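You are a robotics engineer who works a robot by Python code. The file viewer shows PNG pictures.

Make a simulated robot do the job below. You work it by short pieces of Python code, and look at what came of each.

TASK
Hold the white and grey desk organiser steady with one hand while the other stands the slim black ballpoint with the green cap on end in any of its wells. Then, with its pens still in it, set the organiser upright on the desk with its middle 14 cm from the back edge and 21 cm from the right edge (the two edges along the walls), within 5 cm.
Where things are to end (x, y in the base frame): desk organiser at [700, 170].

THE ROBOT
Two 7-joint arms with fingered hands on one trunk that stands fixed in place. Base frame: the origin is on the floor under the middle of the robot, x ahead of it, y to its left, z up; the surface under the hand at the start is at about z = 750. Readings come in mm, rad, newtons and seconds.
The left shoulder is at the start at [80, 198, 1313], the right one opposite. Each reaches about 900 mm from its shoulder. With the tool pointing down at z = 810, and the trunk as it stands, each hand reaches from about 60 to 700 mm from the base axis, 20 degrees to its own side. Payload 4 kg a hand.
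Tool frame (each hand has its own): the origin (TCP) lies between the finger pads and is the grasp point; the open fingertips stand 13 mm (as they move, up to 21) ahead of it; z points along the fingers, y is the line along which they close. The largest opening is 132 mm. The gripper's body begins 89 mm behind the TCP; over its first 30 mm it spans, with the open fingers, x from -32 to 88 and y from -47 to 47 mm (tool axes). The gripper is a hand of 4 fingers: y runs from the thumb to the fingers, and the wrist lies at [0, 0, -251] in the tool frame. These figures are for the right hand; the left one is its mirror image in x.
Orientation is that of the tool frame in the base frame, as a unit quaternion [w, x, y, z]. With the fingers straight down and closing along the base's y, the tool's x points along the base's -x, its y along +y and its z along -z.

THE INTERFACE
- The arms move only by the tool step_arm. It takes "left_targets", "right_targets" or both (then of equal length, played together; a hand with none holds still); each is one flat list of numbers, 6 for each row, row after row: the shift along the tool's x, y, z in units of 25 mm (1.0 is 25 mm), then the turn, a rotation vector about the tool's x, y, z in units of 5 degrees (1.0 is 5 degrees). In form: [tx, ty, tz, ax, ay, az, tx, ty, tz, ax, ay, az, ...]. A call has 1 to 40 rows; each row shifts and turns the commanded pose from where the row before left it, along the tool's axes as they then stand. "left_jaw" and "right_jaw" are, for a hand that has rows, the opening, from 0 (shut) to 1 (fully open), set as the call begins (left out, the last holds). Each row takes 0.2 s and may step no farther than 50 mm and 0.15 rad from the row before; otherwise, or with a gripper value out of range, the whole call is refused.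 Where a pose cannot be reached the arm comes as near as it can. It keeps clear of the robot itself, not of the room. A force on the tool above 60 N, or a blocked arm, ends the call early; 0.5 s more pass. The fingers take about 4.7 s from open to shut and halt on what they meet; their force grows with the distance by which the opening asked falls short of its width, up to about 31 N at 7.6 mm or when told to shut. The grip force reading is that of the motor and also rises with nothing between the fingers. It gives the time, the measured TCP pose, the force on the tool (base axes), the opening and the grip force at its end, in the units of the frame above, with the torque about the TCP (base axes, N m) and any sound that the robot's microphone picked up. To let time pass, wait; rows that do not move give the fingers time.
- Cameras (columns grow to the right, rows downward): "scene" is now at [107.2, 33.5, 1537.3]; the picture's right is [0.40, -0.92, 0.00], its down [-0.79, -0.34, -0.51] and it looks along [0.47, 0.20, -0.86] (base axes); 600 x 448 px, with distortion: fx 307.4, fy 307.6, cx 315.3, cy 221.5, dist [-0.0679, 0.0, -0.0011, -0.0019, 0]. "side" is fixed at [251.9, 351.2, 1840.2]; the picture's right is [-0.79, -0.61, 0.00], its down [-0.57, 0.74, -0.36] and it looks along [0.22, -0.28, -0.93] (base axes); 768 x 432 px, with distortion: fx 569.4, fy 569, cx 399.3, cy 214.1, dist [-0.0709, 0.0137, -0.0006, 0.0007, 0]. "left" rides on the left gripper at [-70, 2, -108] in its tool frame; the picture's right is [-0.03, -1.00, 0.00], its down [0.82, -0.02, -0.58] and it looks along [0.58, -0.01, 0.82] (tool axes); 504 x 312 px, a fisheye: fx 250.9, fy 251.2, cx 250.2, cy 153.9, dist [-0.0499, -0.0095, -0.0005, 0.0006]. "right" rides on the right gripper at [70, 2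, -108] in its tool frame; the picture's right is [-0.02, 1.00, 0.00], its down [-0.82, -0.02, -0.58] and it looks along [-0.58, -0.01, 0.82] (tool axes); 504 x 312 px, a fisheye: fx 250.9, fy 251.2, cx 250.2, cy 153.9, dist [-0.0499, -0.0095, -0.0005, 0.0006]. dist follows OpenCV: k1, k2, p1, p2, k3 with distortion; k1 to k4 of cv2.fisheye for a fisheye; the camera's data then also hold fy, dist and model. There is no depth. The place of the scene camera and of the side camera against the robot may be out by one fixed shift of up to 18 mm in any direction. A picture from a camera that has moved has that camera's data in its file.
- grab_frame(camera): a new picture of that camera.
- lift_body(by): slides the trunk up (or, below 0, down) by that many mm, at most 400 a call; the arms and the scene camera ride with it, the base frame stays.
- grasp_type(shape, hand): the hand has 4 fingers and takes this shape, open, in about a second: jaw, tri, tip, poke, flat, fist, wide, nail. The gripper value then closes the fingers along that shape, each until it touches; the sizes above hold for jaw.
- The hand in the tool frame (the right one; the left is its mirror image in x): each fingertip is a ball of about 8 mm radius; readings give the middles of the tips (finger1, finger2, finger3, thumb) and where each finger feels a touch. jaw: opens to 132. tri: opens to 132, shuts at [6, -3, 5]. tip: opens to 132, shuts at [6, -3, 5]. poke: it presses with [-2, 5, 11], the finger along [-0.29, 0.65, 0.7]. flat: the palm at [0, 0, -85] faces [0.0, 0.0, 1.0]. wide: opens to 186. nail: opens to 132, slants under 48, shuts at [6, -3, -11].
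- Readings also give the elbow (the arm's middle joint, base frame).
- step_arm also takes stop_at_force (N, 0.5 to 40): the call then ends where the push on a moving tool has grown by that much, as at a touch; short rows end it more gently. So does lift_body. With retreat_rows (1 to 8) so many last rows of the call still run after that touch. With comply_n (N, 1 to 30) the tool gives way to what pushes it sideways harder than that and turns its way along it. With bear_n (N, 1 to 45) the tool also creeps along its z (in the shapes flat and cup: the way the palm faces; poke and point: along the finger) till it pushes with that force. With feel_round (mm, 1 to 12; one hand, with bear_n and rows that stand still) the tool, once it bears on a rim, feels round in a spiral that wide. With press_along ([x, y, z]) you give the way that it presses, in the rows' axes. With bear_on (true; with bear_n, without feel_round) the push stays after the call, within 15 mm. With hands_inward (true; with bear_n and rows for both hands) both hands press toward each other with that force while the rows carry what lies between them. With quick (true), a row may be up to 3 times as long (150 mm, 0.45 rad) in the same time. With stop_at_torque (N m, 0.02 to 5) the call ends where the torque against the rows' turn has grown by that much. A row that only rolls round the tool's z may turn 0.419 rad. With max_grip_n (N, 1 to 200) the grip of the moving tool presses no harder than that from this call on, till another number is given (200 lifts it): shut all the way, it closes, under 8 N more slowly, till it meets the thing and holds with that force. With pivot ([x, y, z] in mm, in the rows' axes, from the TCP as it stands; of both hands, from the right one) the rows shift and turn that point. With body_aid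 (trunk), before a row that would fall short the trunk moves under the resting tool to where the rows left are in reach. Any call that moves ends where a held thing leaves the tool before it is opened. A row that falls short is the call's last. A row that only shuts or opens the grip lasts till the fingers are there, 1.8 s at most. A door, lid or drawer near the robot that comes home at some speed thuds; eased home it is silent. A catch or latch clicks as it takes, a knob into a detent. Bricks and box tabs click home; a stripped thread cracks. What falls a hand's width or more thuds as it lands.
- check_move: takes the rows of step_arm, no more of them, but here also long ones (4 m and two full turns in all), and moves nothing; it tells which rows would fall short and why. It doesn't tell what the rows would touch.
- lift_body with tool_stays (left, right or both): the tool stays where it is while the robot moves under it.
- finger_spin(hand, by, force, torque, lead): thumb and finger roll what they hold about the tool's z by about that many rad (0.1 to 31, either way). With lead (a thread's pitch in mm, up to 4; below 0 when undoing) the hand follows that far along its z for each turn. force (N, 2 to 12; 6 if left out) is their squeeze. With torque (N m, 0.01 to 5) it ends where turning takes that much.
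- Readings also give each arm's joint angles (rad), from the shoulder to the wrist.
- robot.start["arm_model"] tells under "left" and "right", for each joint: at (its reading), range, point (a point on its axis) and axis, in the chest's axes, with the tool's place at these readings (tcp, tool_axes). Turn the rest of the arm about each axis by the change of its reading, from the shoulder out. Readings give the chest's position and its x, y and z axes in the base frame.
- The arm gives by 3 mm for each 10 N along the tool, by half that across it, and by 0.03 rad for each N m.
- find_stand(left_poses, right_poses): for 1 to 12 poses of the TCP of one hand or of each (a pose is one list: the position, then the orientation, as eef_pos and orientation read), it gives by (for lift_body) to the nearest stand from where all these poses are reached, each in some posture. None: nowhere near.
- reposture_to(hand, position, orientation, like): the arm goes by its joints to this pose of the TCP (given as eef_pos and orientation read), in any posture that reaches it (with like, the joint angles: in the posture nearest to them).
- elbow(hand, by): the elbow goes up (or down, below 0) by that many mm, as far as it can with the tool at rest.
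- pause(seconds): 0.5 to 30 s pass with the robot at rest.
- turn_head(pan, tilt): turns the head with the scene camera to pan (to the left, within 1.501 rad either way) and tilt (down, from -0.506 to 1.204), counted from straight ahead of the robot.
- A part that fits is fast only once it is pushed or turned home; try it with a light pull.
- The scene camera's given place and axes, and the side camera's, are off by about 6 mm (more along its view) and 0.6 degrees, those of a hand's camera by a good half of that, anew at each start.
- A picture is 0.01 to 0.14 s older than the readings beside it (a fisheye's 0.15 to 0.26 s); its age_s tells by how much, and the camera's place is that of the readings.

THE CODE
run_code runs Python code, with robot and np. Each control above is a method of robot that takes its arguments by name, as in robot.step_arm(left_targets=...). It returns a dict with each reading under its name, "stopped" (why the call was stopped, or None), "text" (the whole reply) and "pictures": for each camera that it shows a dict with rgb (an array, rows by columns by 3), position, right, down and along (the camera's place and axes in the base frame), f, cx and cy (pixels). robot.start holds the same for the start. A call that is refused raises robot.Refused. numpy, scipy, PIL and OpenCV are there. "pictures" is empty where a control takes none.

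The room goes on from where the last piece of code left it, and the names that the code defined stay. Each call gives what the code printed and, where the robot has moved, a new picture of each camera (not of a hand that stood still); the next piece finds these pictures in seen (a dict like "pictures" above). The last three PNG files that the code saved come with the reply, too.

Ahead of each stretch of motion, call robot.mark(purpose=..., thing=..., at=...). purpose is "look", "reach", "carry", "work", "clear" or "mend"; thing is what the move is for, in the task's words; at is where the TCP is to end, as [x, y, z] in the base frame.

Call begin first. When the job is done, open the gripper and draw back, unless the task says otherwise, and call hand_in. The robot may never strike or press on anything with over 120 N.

Request:
begin()

```text
The code runs in /workdir/runs/start0.
time_s: 0.0
left_eef_pos: [416.6, 438.5, 1009.0]
left_orientation: [0.0, -0.001, 1.0, 0.0]
left_force: [0.3, 0.2, 0.2]
left_moment: [-0.01, 0.01, 0.0]
left_finger_gap: 132.0
left_finger_force: 0.1
left_shape: jaw
left_fingertips: [[-18.0, 73.6, 5.0], [17.8, 74.4, 5.1], [18.0, -73.9, 4.7], [-17.8, -74.3, 4.9]]
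left_joint angles: [0.62, -0.295, 1.669, 0.675, 1.237, -2.798, 2.189]
left_elbow: [179.6, 270.3, 1155.3]
right_eef_pos: [635.1, -9.1, 1009.0]
right_orientation: [-0.001, 0.0, 1.0, 0.0]
right_force: [-0.2, 0.6, -0.5]
right_moment: [-0.01, 0.03, 0.01]
right_finger_gap: 132.1
right_finger_force: 0.0
right_shape: jaw
right_fingertips: [[18.0, 73.8, 4.9], [-18.4, 74.6, 5.2], [-17.6, -73.1, 4.5], [18.2, -74.1, 5.2]]
right_joint angles: [-0.325, 1.047, -0.171, 1.189, 1.834, 2.873, 0.588]
right_elbow: [364.9, -102.3, 1153.9]
trunk travel left (down, up): [-722.0, 118.0]
chest position: [5.1, 2.3, 1312.4]
chest axes: [[1.0, 0.0004, -0.0028], [-0.0004, 1.0, -0.0012], [0.0028, 0.0012, 1.0]]
head pan, tilt: [0.408, 1.037]
at 0 s; pictures: scene, right, left, side
```

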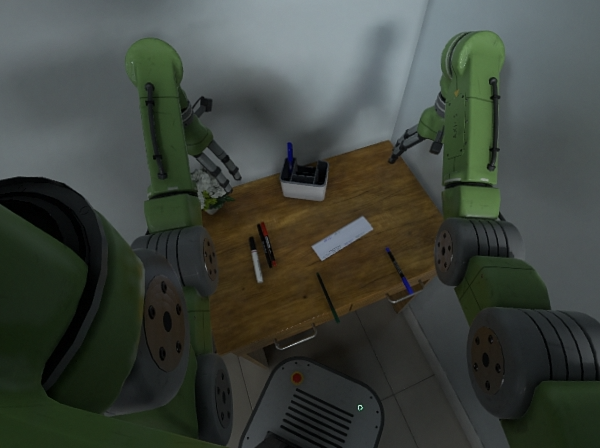

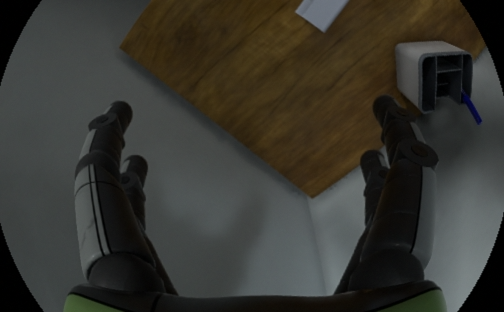

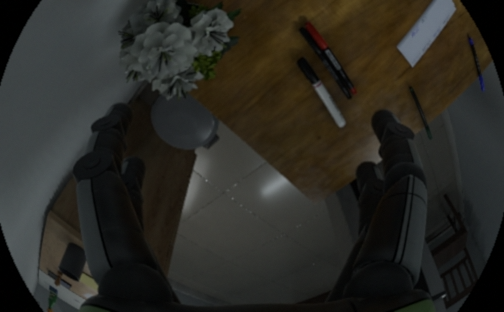

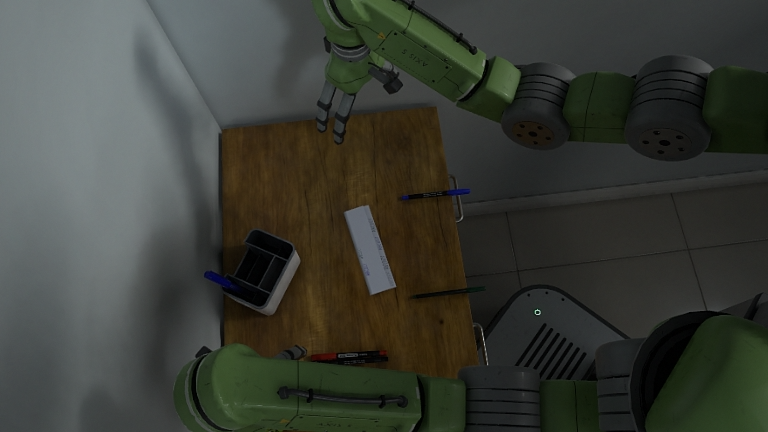

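```python
import cv2, json
from PIL import Image
S=robot.start
print(S.keys())
for k,p in S['pictures'].items():
    print(k,{a:(b if a!='rgb' else b.shape) for a,b in p.items()})
print(json.dumps(S['arm_model'],default=lambda o:np.array(o).tolist()))
def crop(p,x0,y0,x1,y1,s,name,g=0.6):
    im=p['rgb'][y0:y1,x0:x1].astype(np.float32)/255
    im=(np.clip(im,0,1)**g*255).astype(np.uint8)
    im=cv2.resize(im,None,fx=s,fy=s,interpolation=cv2.INTER_CUBIC)
    Image.fromarray(im).save(name)
crop(S['pictures']['scene'],180,120,460,370,4,'a.png')
crop(S['pictures']['side'],190,90,520,390,4,'b.png')
crop(S['pictures']['left'],252,0,504,200,4,'c.png')
```

```text
dict_keys(['stopped', 'text', 'time_s', 'left_eef_pos', 'left_orientation', 'left_force', 'left_moment', 'left_finger_gap', 'left_finger_force', 'left_shape', 'left_fingertips', 'left_joint angles', 'left_elbow', 'right_eef_pos', 'right_orientation', 'right_force', 'right_moment', 'right_finger_gap', 'right_finger_force', 'right_shape', 'right_fingertips', 'right_joint angles', 'right_elbow', 'trunk travel left (down, up)', 'chest position', 'chest axes', 'head pan, tilt', 'pictures', 'arm_model'])
scene {'position': array([ 107.2,   33.5, 1537.3]), 'right': array([ 0.398 , -0.9174,  0.    ]), 'down': array([-0.7906, -0.343 , -0.5072]), 'along': array([ 0.4653,  0.2019, -0.8618]), 'f': 307.4, 'cx': 315.3, 'cy': 221.5, 'fy': 307.6, 'dist': array([-0.0679,  0.    , -0.0011, -0.0019,  0.    ]), 'model': 'radial', 'age_s': 0.047, 'rgb': (448, 600, 3)}
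right {'position': array([ 565.7,   -8.8, 1117.6]), 'right': array([2.630e-02, 9.997e-01, 2.000e-04]), 'down': array([ 0.8171, -0.0217,  0.5761]), 'along': array([ 0.5759, -0.0151, -0.8173]), 'f': 250.9, 'cx': 250.2, 'cy': 153.9, 'fy': 251.2, 'dist': array([-0.0499, -0.0095, -0.0005,  0.0006]), 'model': 'fisheye', 'age_s': 0.198, 'rgb': (312, 504, 3)}
left {'position': array([ 486.8,  439. , 1118.9]), 'right': array([ 2.630e-02, -9.997e-01,  4.000e-04]), 'down': array([-0.8162, -0.0212,  0.5774]), 'along': array([-0.5772, -0.0155, -0.8165]), 'f': 250.9, 'cx': 250.2, 'cy': 153.9, 'fy': 251.2, 'dist': array([-0.0499, -0.0095, -0.0005,  0.0006]), 'model': 'fisheye', 'age_s': 0.173, 'rgb': (312, 504, 3)}
side {'position': array([ 251.9,  351.2, 1840.2]), 'right': array([-0.7886, -0.6149,  0.    ]), 'down': array([-0.5737,  0.7358, -0.3597]), 'along': array([ 0.2212, -0.2837, -0.9331]), 'f': 569.4, 'cx': 399.3, 'cy': 214.1, 'fy': 569.0, 'dist': array([-0.0709,  0.0137, -0.0006,  0.0007,  0.    ]), 'model': 'radial', 'age_s': 0.056, 'rgb': (432, 768, 3)}
{"left": {"at": [0.62012, -0.29531, 1.66801, 0.67474, 1.23726, -2.79776, 2.18777], "range": [[-1.8675, 1.8675], [-1.15192, 2.16421], [-0.45379, 1.65806], [0.03491, 2.56563], [-2.86234, 2.86234], [-2.86234, 2.86234], [-3.00197, 3.00197]], "point": [[76.1, 195.8, 100.6], [76.4, 196.0, 0.6], [37.0, 167.8, -160.2], [176.8, 267.6, -157.4], [260.8, 327.6, -144.4], [410.6, 434.6, -48.6], [411.0, 434.8, -118.6]], "axis": [[-0.0028, -0.0012, 1.0], [0.5811, -0.8138, 0.0006], [0.5811, -0.8138, 0.0006], [0.5811, -0.8138, 0.0006], [-0.7218, -0.5158, -0.4614], [-0.5038, -0.7077, 0.4953], [-0.0058, -0.0028, 1.0]], "slides": [false, false, false, false, false, false, false], "tcp": [412.0, 435.3, -300.0], "tool_axes": [[-1.0, -0.0002, -0.0058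], [-0.0002, 1.0, 0.0028], [0.0058, 0.0028, -1.0]]}, "right": {"at": [-0.32411, 1.04702, -0.17017, 1.18822, 1.83469, 2.87281, 0.58765], "range": [[-1.8675, 1.8675], [-1.15192, 2.16421], [-0.45379, 1.65806], [0.03491, 2.56563], [-2.86234, 2.86234], [-2.86234, 2.86234], [-3.00197, 3.00197]], "point": [[76.1, -199.2, 100.2], [76.4, -199.1, 0.1], [214.5, -152.7, -83.4], [358.9, -104.1, -162.7], [456.5, -71.3, -147.8], [629.4, -13.3, -48.8], [629.7, -13.2, -118.8]], "axis": [[0.0028, 0.0012, -1.0], [0.3185, -0.9479, -0.0002], [0.3185, -0.9479, -0.0002], [0.3185, -0.9479, -0.0002], [0.8332, 0.2798, 0.477], [0.7227, 0.4812, -0.4961], [0.0046, 0.0016, -1.0]], "slides": [false, false, false, false, false, false, false], "tcp": [630.6, -12.9, -300.1], "tool_axes": [[-1.0, -0.0004, -0.0046], [-0.0004, 1.0, 0.0016], [0.0046, 0.0016, -1.0]]}}
at 0 s; pictures: a.png, b.png, c.png
```

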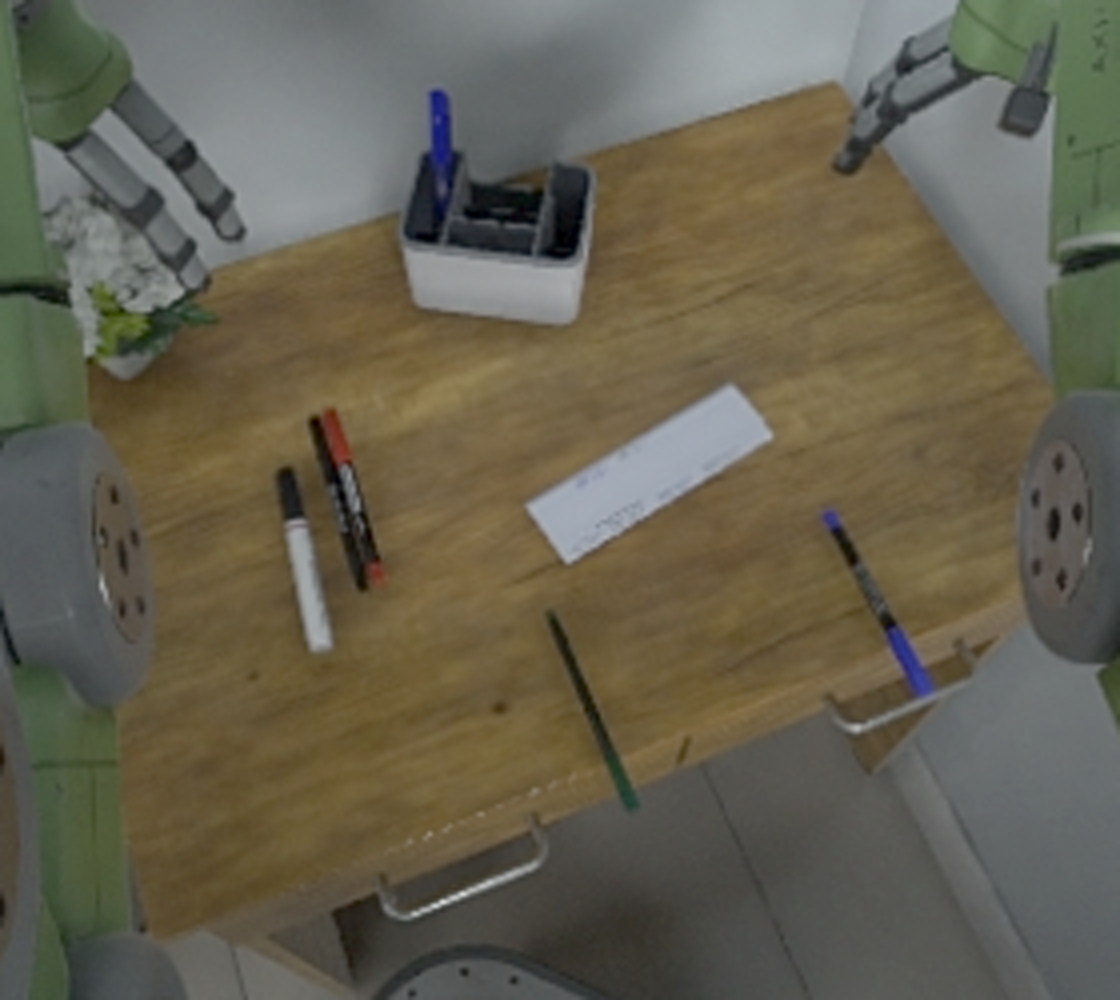

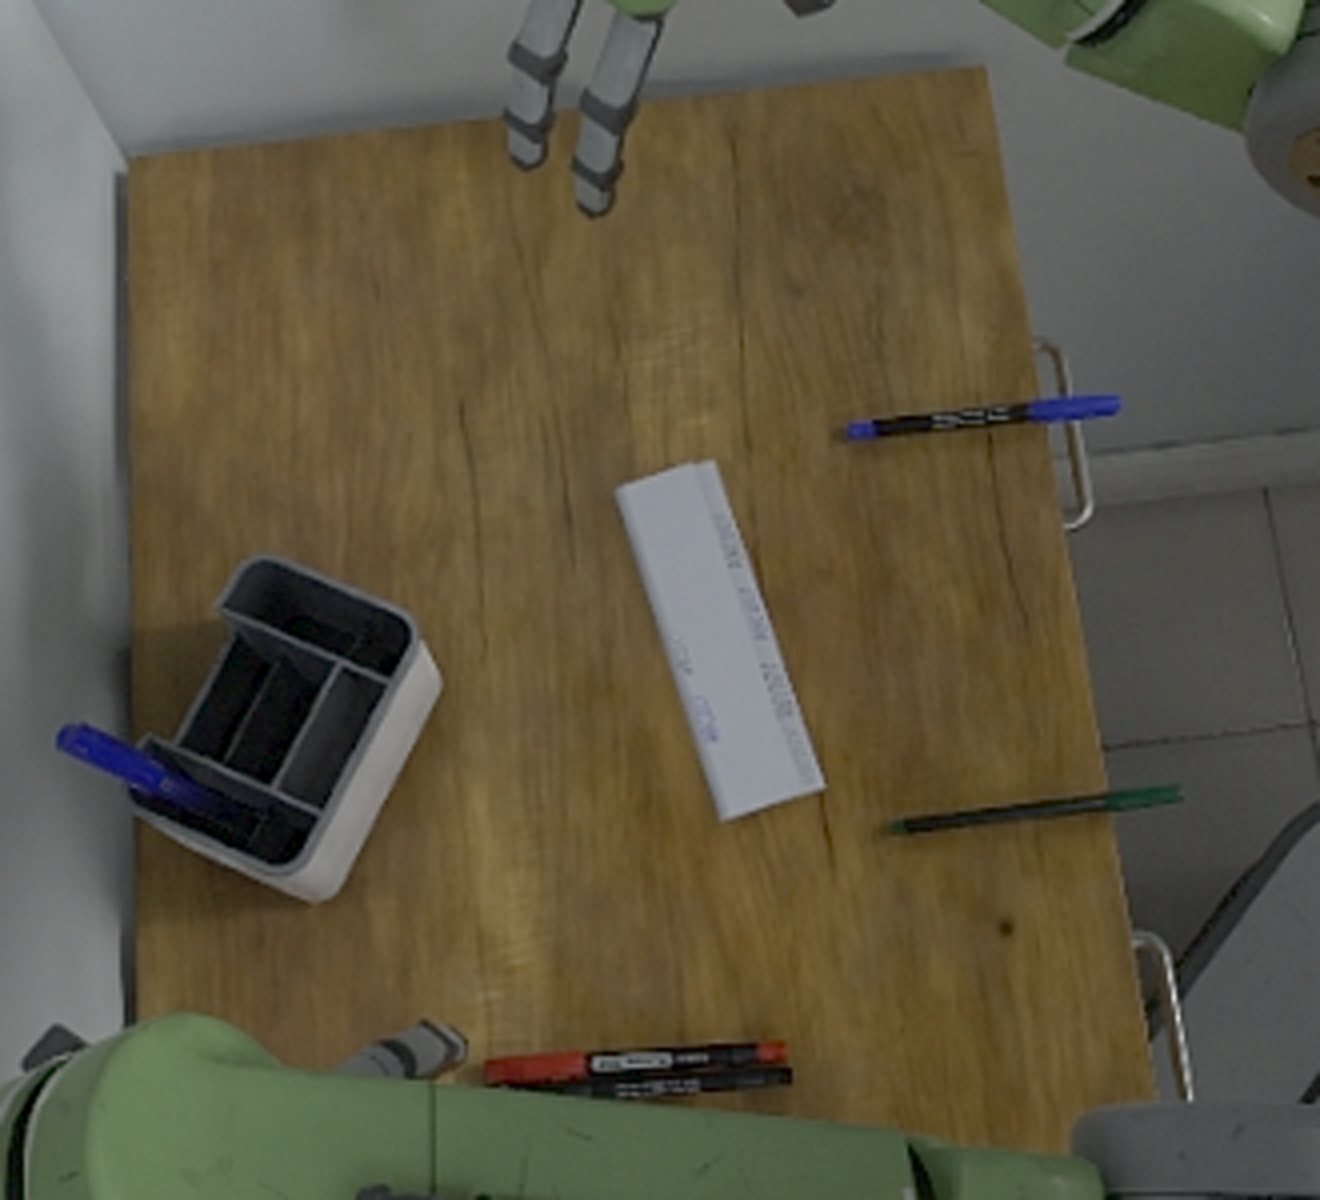

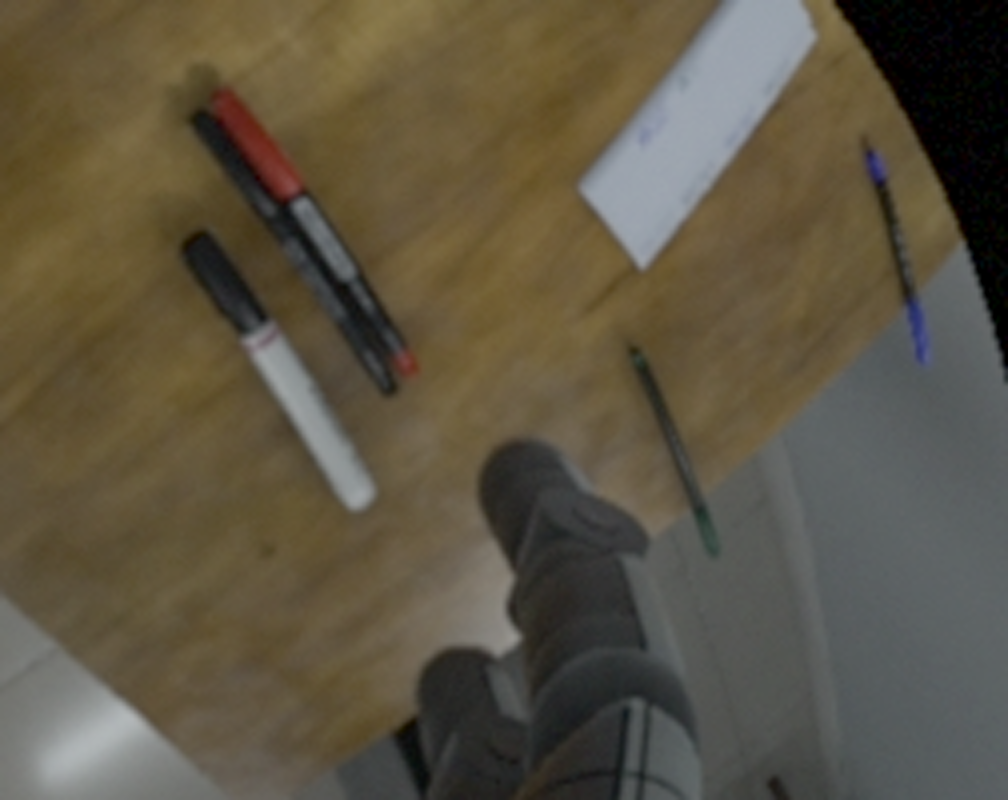

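```python
from scipy.spatial.transform import Rotation as Rot
from scipy.optimize import least_squares
np.set_printoptions(precision=2,suppress=True,linewidth=160)
def Kof(p): return np.array([[p['f'],0,p['cx']],[0,p.get('fy',p['f']),p['cy']],[0,0,1.]])
def Rc(p): return np.array([p['right'],p['down'],p['along']],float)
def ray(p,uv):
    pts=np.array(uv,float).reshape(1,1,2)
    if p['model']=='fisheye': n=cv2.fisheye.undistortPoints(pts,Kof(p),np.array(p['dist'],float))
    else: n=cv2.undistortPoints(pts,Kof(p),np.array(p['dist'],float))
    d=Rc(p).T@np.array([n[0,0,0],n[0,0,1],1]); return np.array(p['position'],float),d/np.linalg.norm(d)
def proj(p,X):
    X=np.atleast_2d(np.array(X,float)); c=(X-p['position'])@Rc(p).T
    if p['model']=='fisheye':
        r=np.hypot(c[:,0],c[:,1])+1e-9; th=np.arctan2(r,c[:,2]); k=p['dist']
        td=th*(1+k[0]*th**2+k[1]*th**4+k[2]*th**6+k[3]*th**8)
        return np.c_[p['f']*td*c[:,0]/r+p['cx'],p['fy']*td*c[:,1]/r+p['cy']]
    uv,_=cv2.projectPoints(c.reshape(-1,1,3),np.zeros(3),np.zeros(3),Kof(p),np.array(p['dist'],float)); return uv.reshape(-1,2)
def onz(p,uv,z):
    o,d=ray(p,uv); return o+d*(z-o[2])/d[2]
def tri(obs):
    A=np.zeros((3,3));b=np.zeros(3);L=[]
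    for p,uv in obs:
        o,d=ray(p,uv);M=np.eye(3)-np.outer(d,d);A+=M;b+=M@o;L.append((o,M))
    X=np.linalg.solve(A,b);return X,np.array([np.linalg.norm(M@(X-o)) for o,M in L])
def avg(cam,n=8):
    ps=[robot.grab_frame(camera=cam)['pictures'][cam] for i in range(n)]
    p=dict(ps[-1]);p['rgb']=np.mean([q['rgb'].astype(np.float32) for q in ps],0);return p
P0={c:avg(c) for c in ['scene','side','left','right']}
def gcrop(p,x0,y0,x1,y1,s,name,g=0.55,step=10,pts=None,lines=None):
    im=p['rgb'][y0:y1,x0:x1].astype(np.float32)/255
    im=(np.clip(im,0,1)**g*255).astype(np.uint8)
    im=cv2.resize(im,None,fx=s,fy=s,interpolation=cv2.INTER_CUBIC)
    T=lambda u,v:(int(round((u-x0+.5)*s)),int(round((v-y0+.5)*s)))
    for x in range((x0//step+1)*step,x1,step):
        X=T(x,0)[0];cv2.line(im,(X,0),(X,8),(255,255,0),1);cv2.putText(im,str(x),(X-12,20),0,.4,(255,255,0),1)
    for y in range((y0//step+1)*step,y1,step):
        Y=T(0,y)[1];cv2.line(im,(0,Y),(8,Y),(255,255,0),1);cv2.putText(im,str(y),(10,Y+4),0,.4,(255,255,0),1)
        for x in range((x0//step+1)*step,x1,step): cv2.circle(im,T(x,y),1,(255,255,0),-1)
    if pts is not None:
        for u,v in proj(p,pts): cv2.circle(im,T(u,v),3,(255,0,255),1)
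    if lines is not None:
        for L in lines:
            uv=proj(p,L)
            for a,b in zip(uv[:-1],uv[1:]): cv2.line(im,T(*a),T(*b),(0,255,255),1)
    Image.fromarray(im).save(name)
gcrop(P0['scene'],265,130,345,210,12,'a.png')
gcrop(P0['side'],195,215,315,330,9,'b.png')
gcrop(P0['right'],380,25,495,135,9,'c.png')
```

```text
at 0 s; pictures: a.png, b.png, c.png
```

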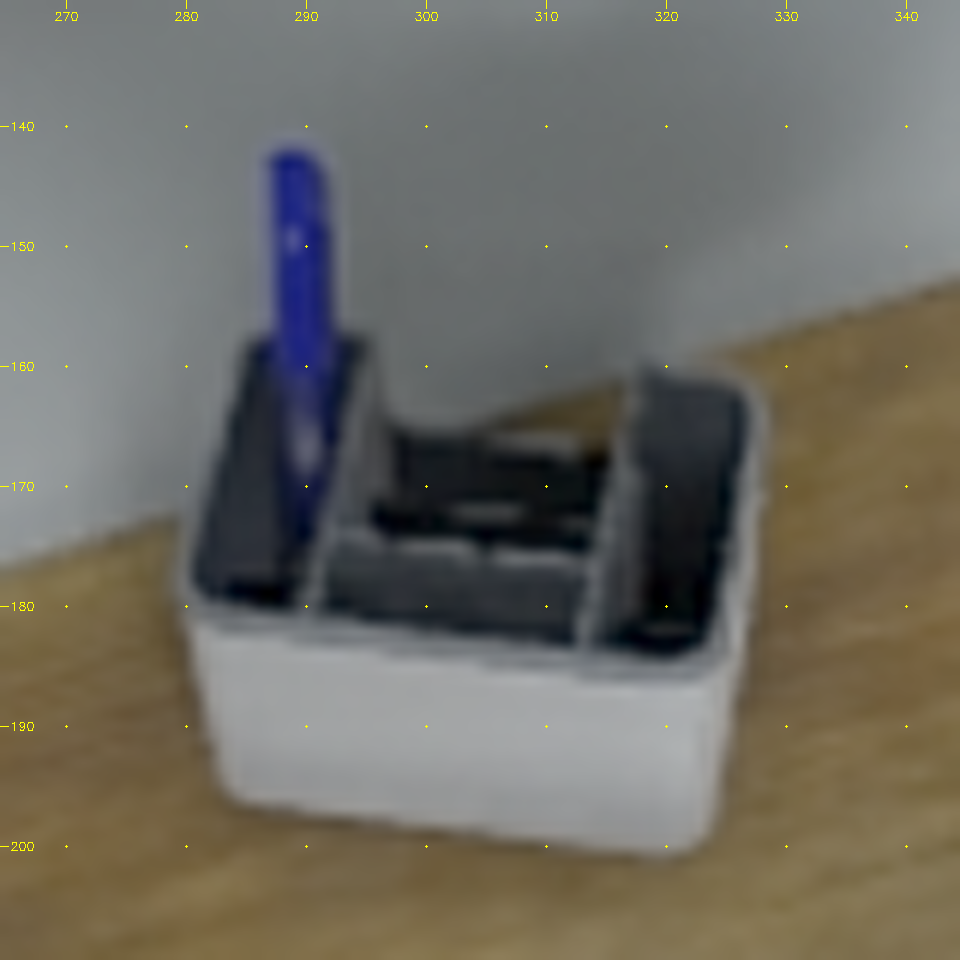

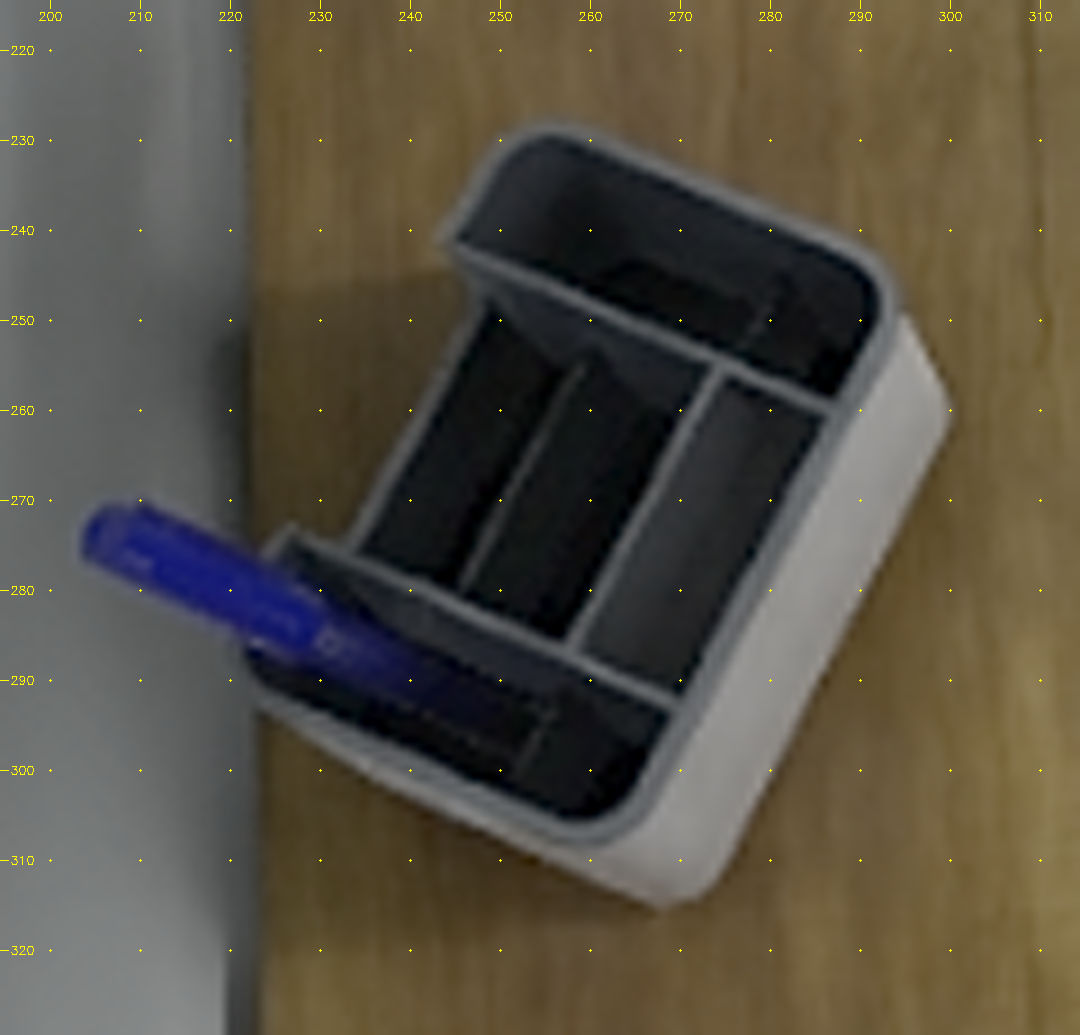

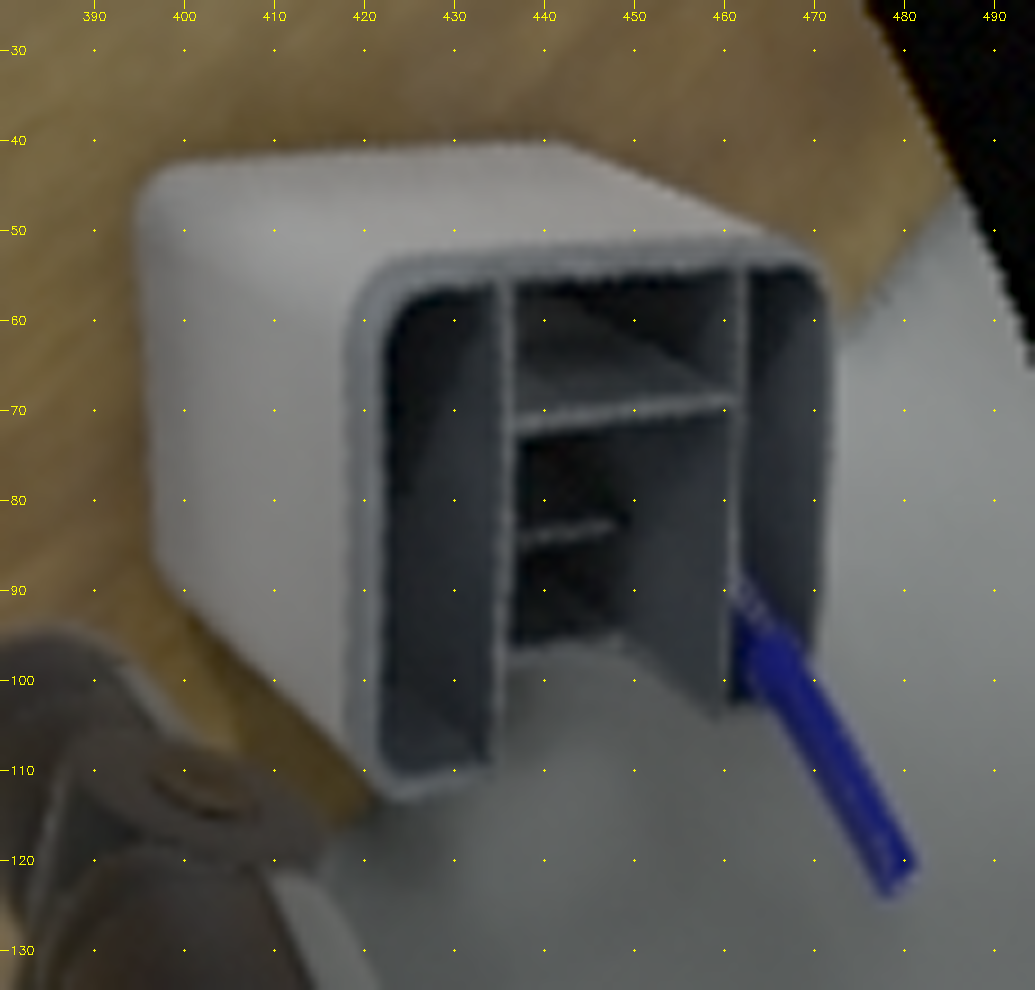

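```python
gcrop(P0['scene'],300,205,425,335,8,'a.png')
gcrop(P0['side'],335,175,495,310,7,'b.png')
gcrop(P0['left'],385,0,500,150,7,'c.png')
```

```text
at 0 s; pictures: a.png, b.png, c.png
```

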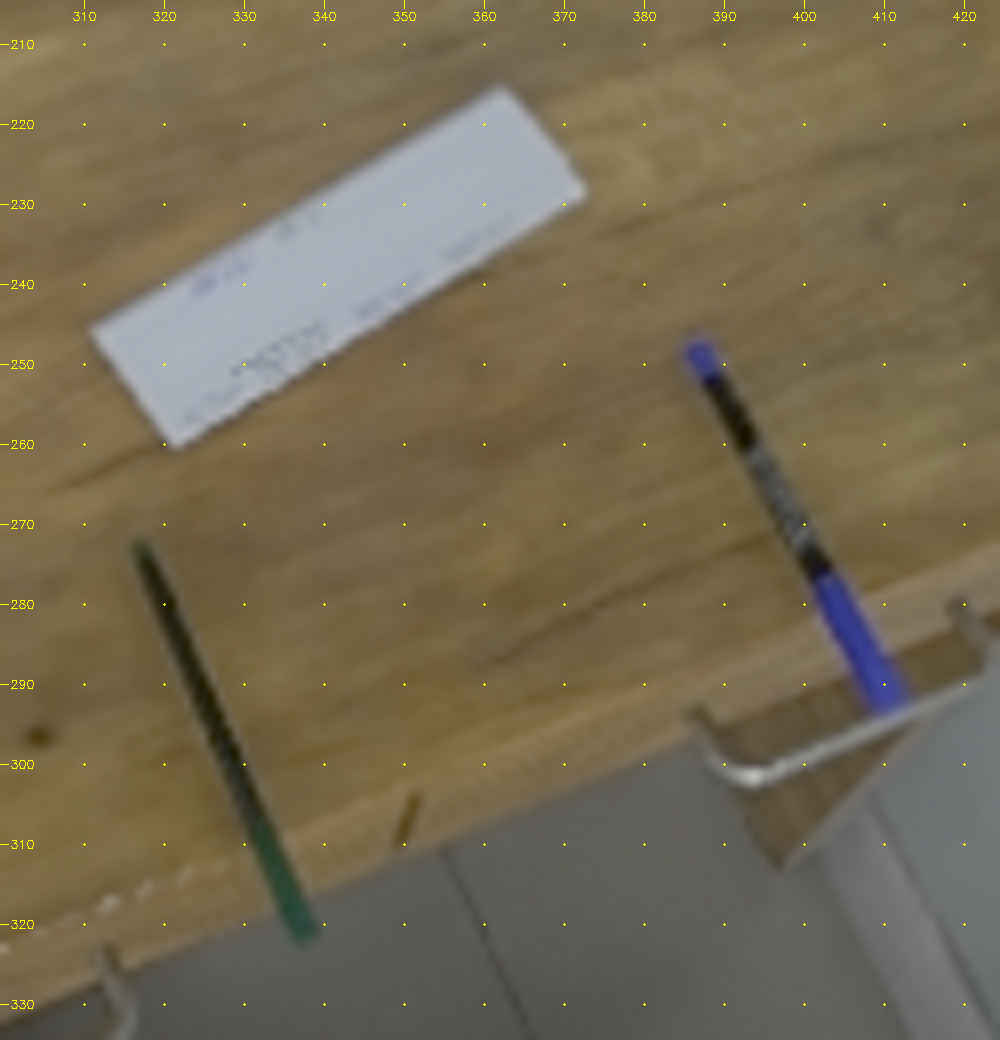

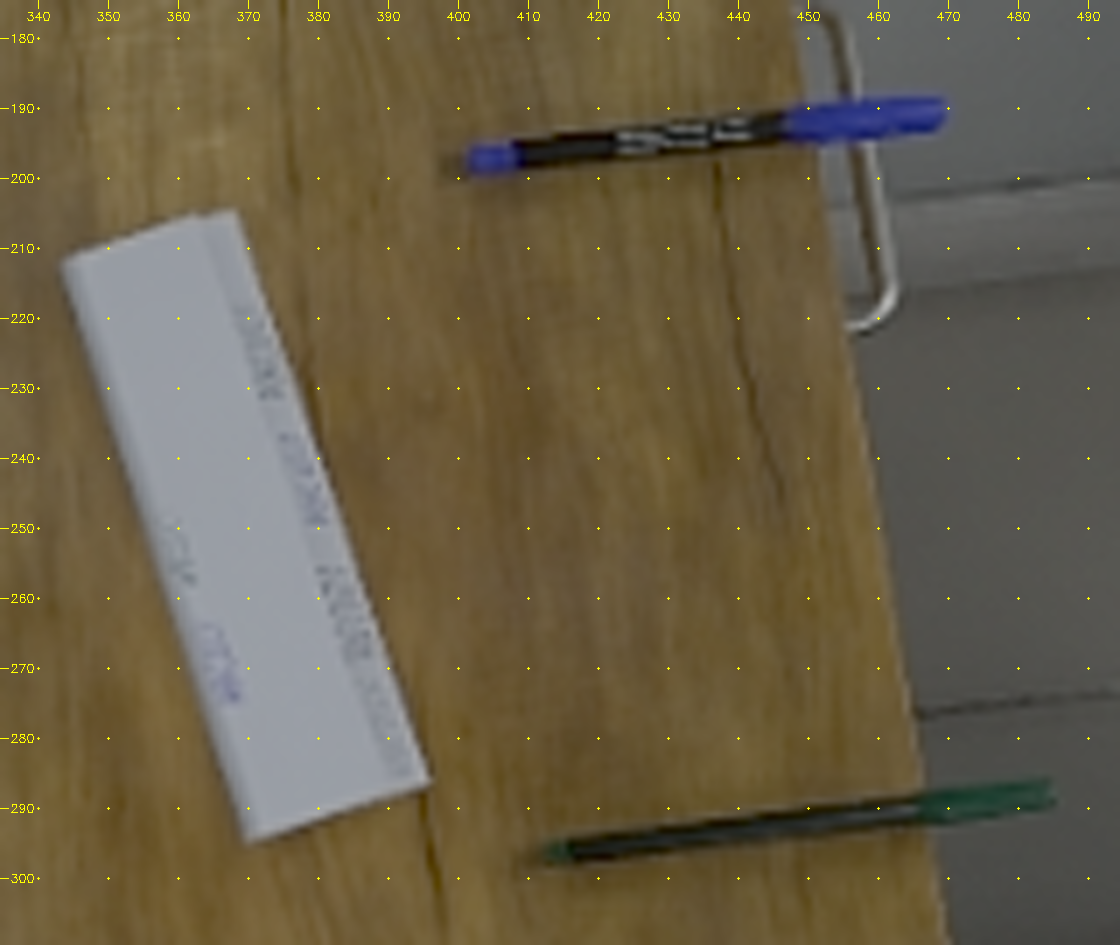

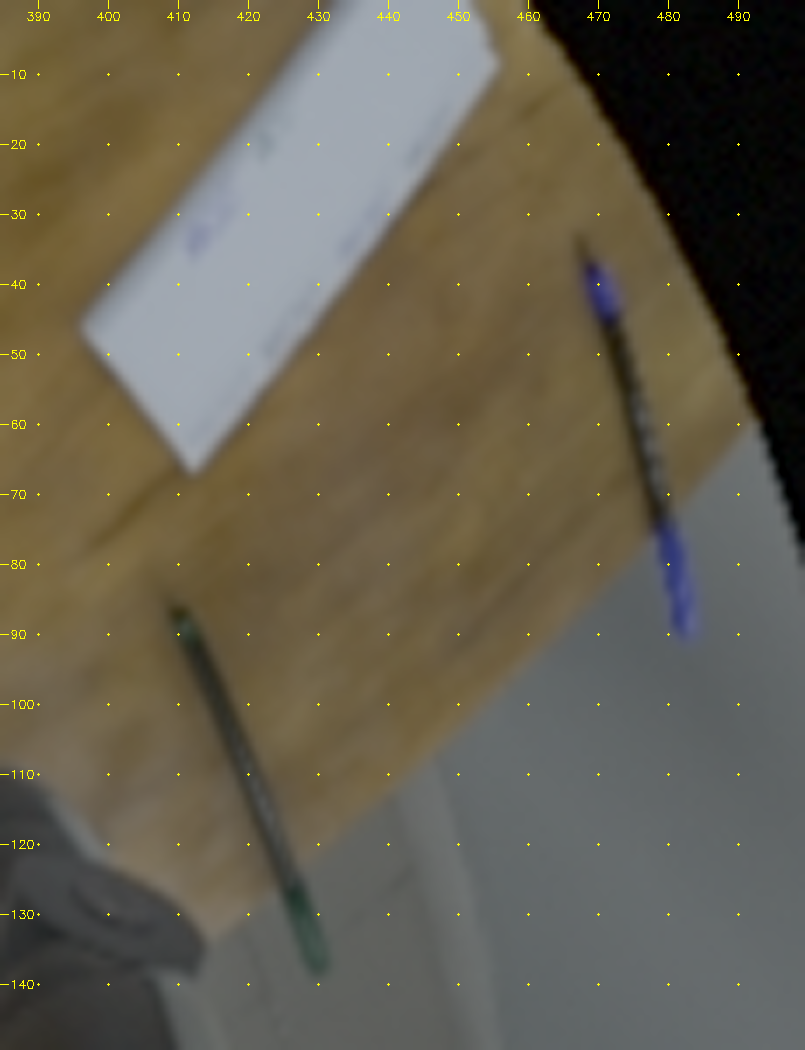

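```python
gcrop(P0['right'],105,0,365,210,5,'a.png')
gcrop(P0['side'],210,95,450,155,6,'b.png')
gcrop(P0['scene'],190,125,410,365,5,'c.png')
```

```text
at 0 s; pictures: a.png, b.png, c.png
```

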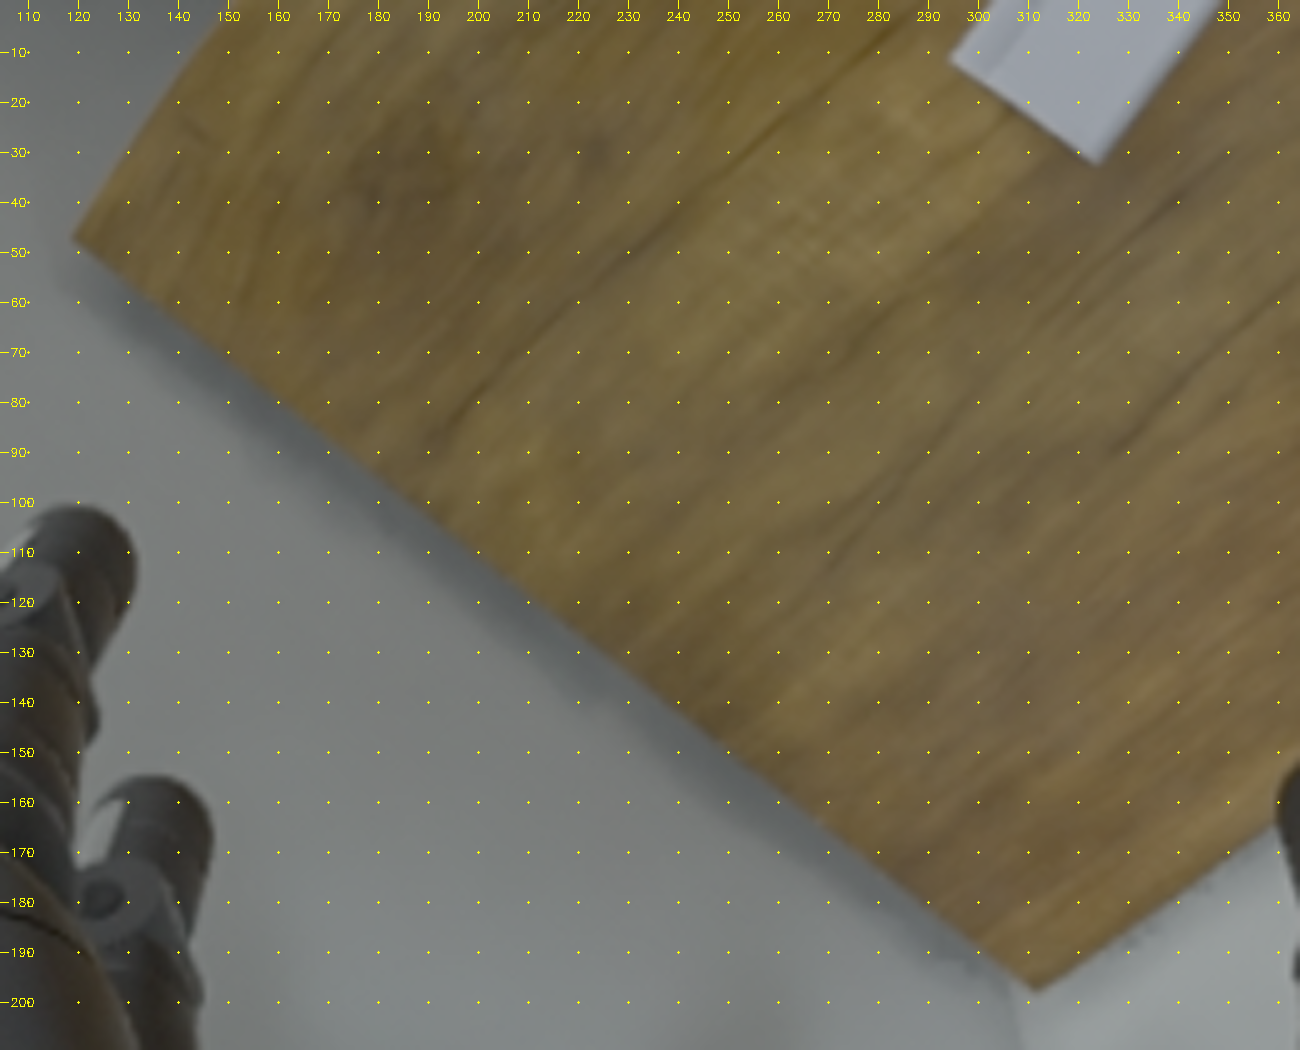

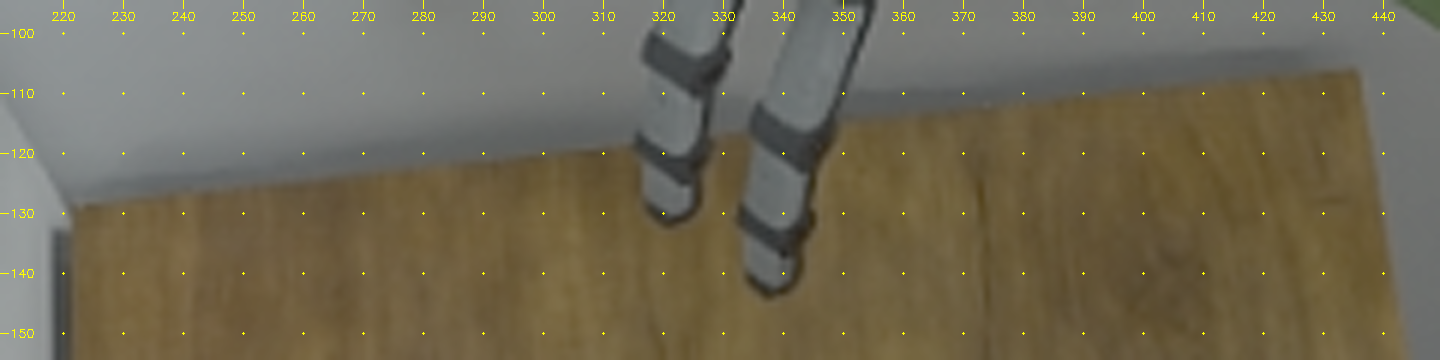

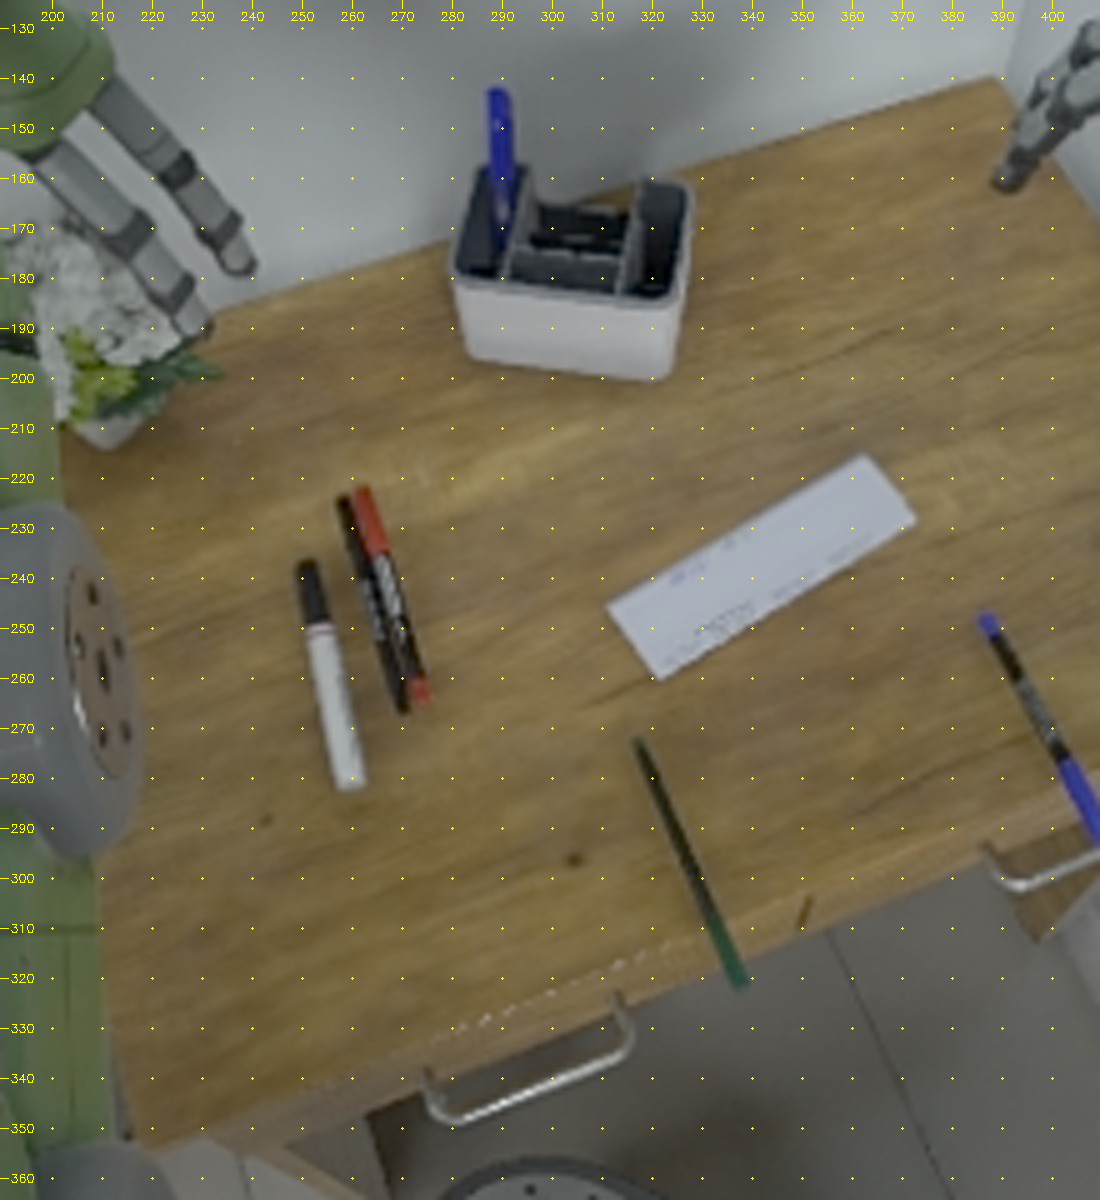

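```python
obs={
'pNL':{'scene':(321.5,260.7),'side':(396.2,286.4),'left':(412.1,67.4)},
'pFL':{'scene':(310.6,245.6),'side':(369.7,295.2),'left':(395.6,46.1)},
'pNR':{'scene':(373.2,228.5),'side':(368,204.5),'left':(456,8.5),'right':(293.8,11.6)},
'pFR':{'scene':(362.3,215),'side':(343.2,211.8),'right':(324,32.8)},
'dBR':{'scene':(388.6,139.4),'side':(221.3,129),'right':(311.6,198)},
'dFR':{'side':(436,106),'right':(118.5,47)},
'gTail':{'scene':(316.8,271.8),'side':(412.3,296.4),'left':(409.7,85.8)},
'gCap':{'scene':(338.1,322),'side':(485.1,287.8),'left':(430.4,138.6)},
'bTail':{'scene':(386.3,246.8),'side':(401.2,197.4),'left':(469,36.5)},
'bCap':{'scene':(411.3,293.5),'side':(469.7,190.6),'left':(482.7,91)},
'oNR':{'scene':(313.3,184),'side':(287.2,260.3),'right':(435.6,55)},
'oNL':{'scene':(290.3,180.8),'side':(269.8,293),'right':(462,53.7)},
'oMR':{'scene':(314.3,176),'side':(274.3,255),'right':(436,71.7)},
'oML':{'scene':(291.9,173.5),'side':(257.8,287.2),'right':(461.6,68.8)},
'oFR':{'scene':(317.3,159.7),'side':(243.8,241.2),'right':(434.6,110.3)},
'oFL':{'scene':(295.6,157),'side':(226.6,273.3),'right':(460.3,103.7)},
'bluetop':{'scene':(289,142.5),'side':(206,273.5),'right':(479.6,122.3)},
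'knot':{'scene':(304.3,296.4),'side':(441.1,321.6)},
}
def corr(p,x):
    q=dict(p);q['position']=p['position']+x[:3];R=Rot.from_rotvec(x[3:]).as_matrix()
    for k in ['right','down','along']: q[k]=R@p[k]
    return q
cams=['scene','side','left','right'];names=list(obs)
X0=[]
for n in names:
    X,e=tri([(P0[c],uv) for c,uv in obs[n].items()]);X0.append(X);print(n,X,e)
def Rq(q): return Rot.from_quat([q[1],q[2],q[3],q[0]]).as_matrix()
def qR(R):
    q=Rot.from_matrix(R).as_quat();return [float(q[3]),float(q[0]),float(q[1]),float(q[2])]
tipsR=np.array(S['right_fingertips'])@Rq(S['right_orientation']).T+S['right_eef_pos']
tipsL=np.array(S['left_fingertips'])@Rq(S['left_orientation']).T+S['left_eef_pos']
for c in cams: print(c,proj(P0[c],tipsR).round(1).tolist(),proj(P0[c],tipsL).round(1).tolist())
```

```text
pNL [421.31 149.02 752.3 ] [2.94 5.24 3.29]
pFL [451.36 194.96 752.98] [3.11 5.6  3.31]
pNR [575.38  49.94 754.03] [2.08 6.37 2.27 3.88]
pFR [602.61  93.63 764.22] [2.86 4.44 4.62]
dBR [929.89 108.36 765.96] [3.02 2.88 2.42]
dFR [ 613.51 -246.17  717.11] [4.27 4.27]
gTail [385.23 146.8  754.75] [3.8  6.19 3.23]
gCap [282.62  46.27 759.22] [2.95 4.9  3.3 ]
bTail [530.27  -4.22 755.87] [4.22 5.91 2.94]
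bCap [ 425.2  -103.43  759.47] [3.01 4.26 2.82]
oNR [597.14 248.16 839.12] [3.77 3.68 3.41]
oNL [580.97 313.15 839.14] [3.52 3.5  3.13]
oMR [622.58 255.46 840.18] [4.5  3.82 2.99]
oML [605.85 319.14 839.44] [4.42 4.12 3.37]
oFR [684.06 271.36 840.89] [5.36 3.77 2.97]
oFL [666.4  335.49 841.59] [4.66 3.4  2.56]
bluetop [676.75 359.17 883.27] [4.64 3.33 2.17]
knot [308.61 149.85 771.8 ] [1.59 1.59]
scene [[390.9, 159.2], [394.8, 148.6], [456.6, 168.3], [454.2, 180.0]] [[183.0, 156.2], [173.5, 167.0], [228.5, 187.4], [237.2, 175.5]]
side [[331.9, 142.0], [315.1, 130.7], [371.0, 72.2], [387.4, 82.7]] [[224.2, 440.6], [242.7, 458.2], [312.7, 372.1], [294.1, 356.2]]
left [[544.6, 25.3], [541.4, 3.7], [557.9, 42.2], [558.4, 59.0]] [[117.2, 108.9], [129.4, 160.2], [364.2, 165.4], [380.1, 114.8]]
right [[385.0, 108.8], [372.3, 161.1], [136.2, 165.9], [119.5, 114.3]] [[557.8, 44.4], [556.2, 27.5], [538.1, -10.1], [542.3, 10.9]]
at 0 s; pictures: none, as the robot has not moved
```

```python
known=[('side',tipsR[0],(338.2,139.3)),('side',tipsR[1],(321.3,127.4)),('scene',tipsR[0],(391,159.8)),('scene',tipsL[3],(237.5,176.3)),('scene',tipsL[2],(228.8,188.3)),
('right',tipsR[3],(119.3,113.3)),('right',tipsR[2],(135,166.3))]
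dz={'pNL':1,'pFL':2,'pNR':1,'pFR':2,'dBR':0,'dFR':0,'knot':0,'gTail':4,'gCap':4,'bTail':5,'bCap':5}
def res(x):
    r=[];C={c:corr(P0[c],x[6*i:6*i+6]) for i,c in enumerate(cams)};zt=x[24];X=x[25:].reshape(-1,3)
    for n,Xi in zip(names,X):
        for c,uv in obs[n].items(): r+=list((proj(C[c],Xi)[0]-uv)/(0.5 if n!='bluetop' else 1.5))
        if n in dz: r.append((Xi[2]-zt-dz[n])/1.5)
    for c,Xk,uv in known: r+=list((proj(C[c],Xk)[0]-uv)/1.0)
    for i,c in enumerate(cams):
        s=(7,0.007) if i<2 else (2,0.005)
        r+=list(x[6*i:6*i+3]/s[0])+list(x[6*i+3:6*i+6]/s[1])
    r.append((zt-750)/5)
    return np.array(r)
sol=least_squares(res,np.r_[np.zeros(24),750,np.ravel(X0)],x_scale='jac')
x=sol.x;print(sol.cost,x[24])
CX={c:x[6*i:6*i+6] for i,c in enumerate(cams)}
for c in cams: print(c,CX[c][:3],np.degrees(CX[c][3:]))
C0={c:corr(P0[c],CX[c]) for c in cams}
PT=dict(zip(names,x[25:].reshape(-1,3)))
for n in names: print(n,PT[n])
zt=x[24]
def ortho(p,z,x0,x1,y0,y1,s,name,g=.55,step=50,pts=None):
    xs=np.arange(x1,x0,-1/s);ys=np.arange(y1,y0,-1/s)
    XX,YY=np.meshgrid(xs,ys,indexing='ij')
    uv=proj(p,np.c_[XX.ravel(),YY.ravel(),np.full(XX.size,z)]).reshape(*XX.shape,2).astype(np.float32)
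    im=cv2.remap(p['rgb'].astype(np.float32),uv[...,0],uv[...,1],cv2.INTER_CUBIC)
    im=(np.clip(im/255,0,1)**g*255).astype(np.uint8)
    T=lambda X,Y:(int((y1-Y)*s),int((x1-X)*s))
    for X in range(int(np.ceil(x0/step))*step,int(x1),step):
        cv2.putText(im,str(X),(2,T(X,0)[1]+4),0,.4,(255,255,0),1)
        for Y in range(int(np.ceil(y0/step))*step,int(y1),step):
            cv2.circle(im,T(X,Y),1,(255,255,0),-1);cv2.putText(im,str(Y),(T(X,Y)[0]-10,12),0,.4,(255,255,0),1)
    if pts is not None:
        for q in pts: cv2.circle(im,T(q[0],q[1]),4,(255,0,255),1)
    Image.fromarray(im).save(name)
ortho(C0['side'],zt,50,1000,-250,700,1.1,'a.png',pts=[(700,170)])
ortho(C0['scene'],zt,50,1000,-250,700,1.1,'b.png',pts=[(700,170)])
ortho(C0['side'],PT['oMR'][2],540,720,200,390,5,'c.png',step=10)
```

```text
11.164912707548348 749.4951493165748
scene [ 2.78  0.57 -0.46] [ 0.13  0.1  -0.04]
side [2.86 7.19 2.12] [ 0.2  -0.01  0.17]
left [ 1.15  0.1  -0.91] [ 0.22 -0.24  0.24]
right [-0.2   0.26  0.32] [ 0.09 -0.11  0.06]
pNL [424.95 154.52 750.49]
pFL [454.86 200.5  751.43]
pNR [578.75  54.09 750.52]
pFR [608.68  99.42 751.95]
dBR [947.   114.69 748.98]
dFR [ 609.38 -221.55  749.47]
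gTail [388.89 152.03 752.74]
gCap [286.32  50.67 754.55]
bTail [534.14   1.31 753.69]
bCap [429.69 -98.98 755.06]
oNR [601.58 255.8  832.56]
oNL [584.8  321.3  833.44]
oMR [627.41 263.17 832.68]
oML [610.   327.29 833.4 ]
oFR [690.39 279.39 833.46]
oFL [671.72 344.16 835.18]
bluetop [682.01 367.9  878.14]
knot [314.65 155.95 749.51]
at 0 s; pictures: a.png, b.png, c.png
```

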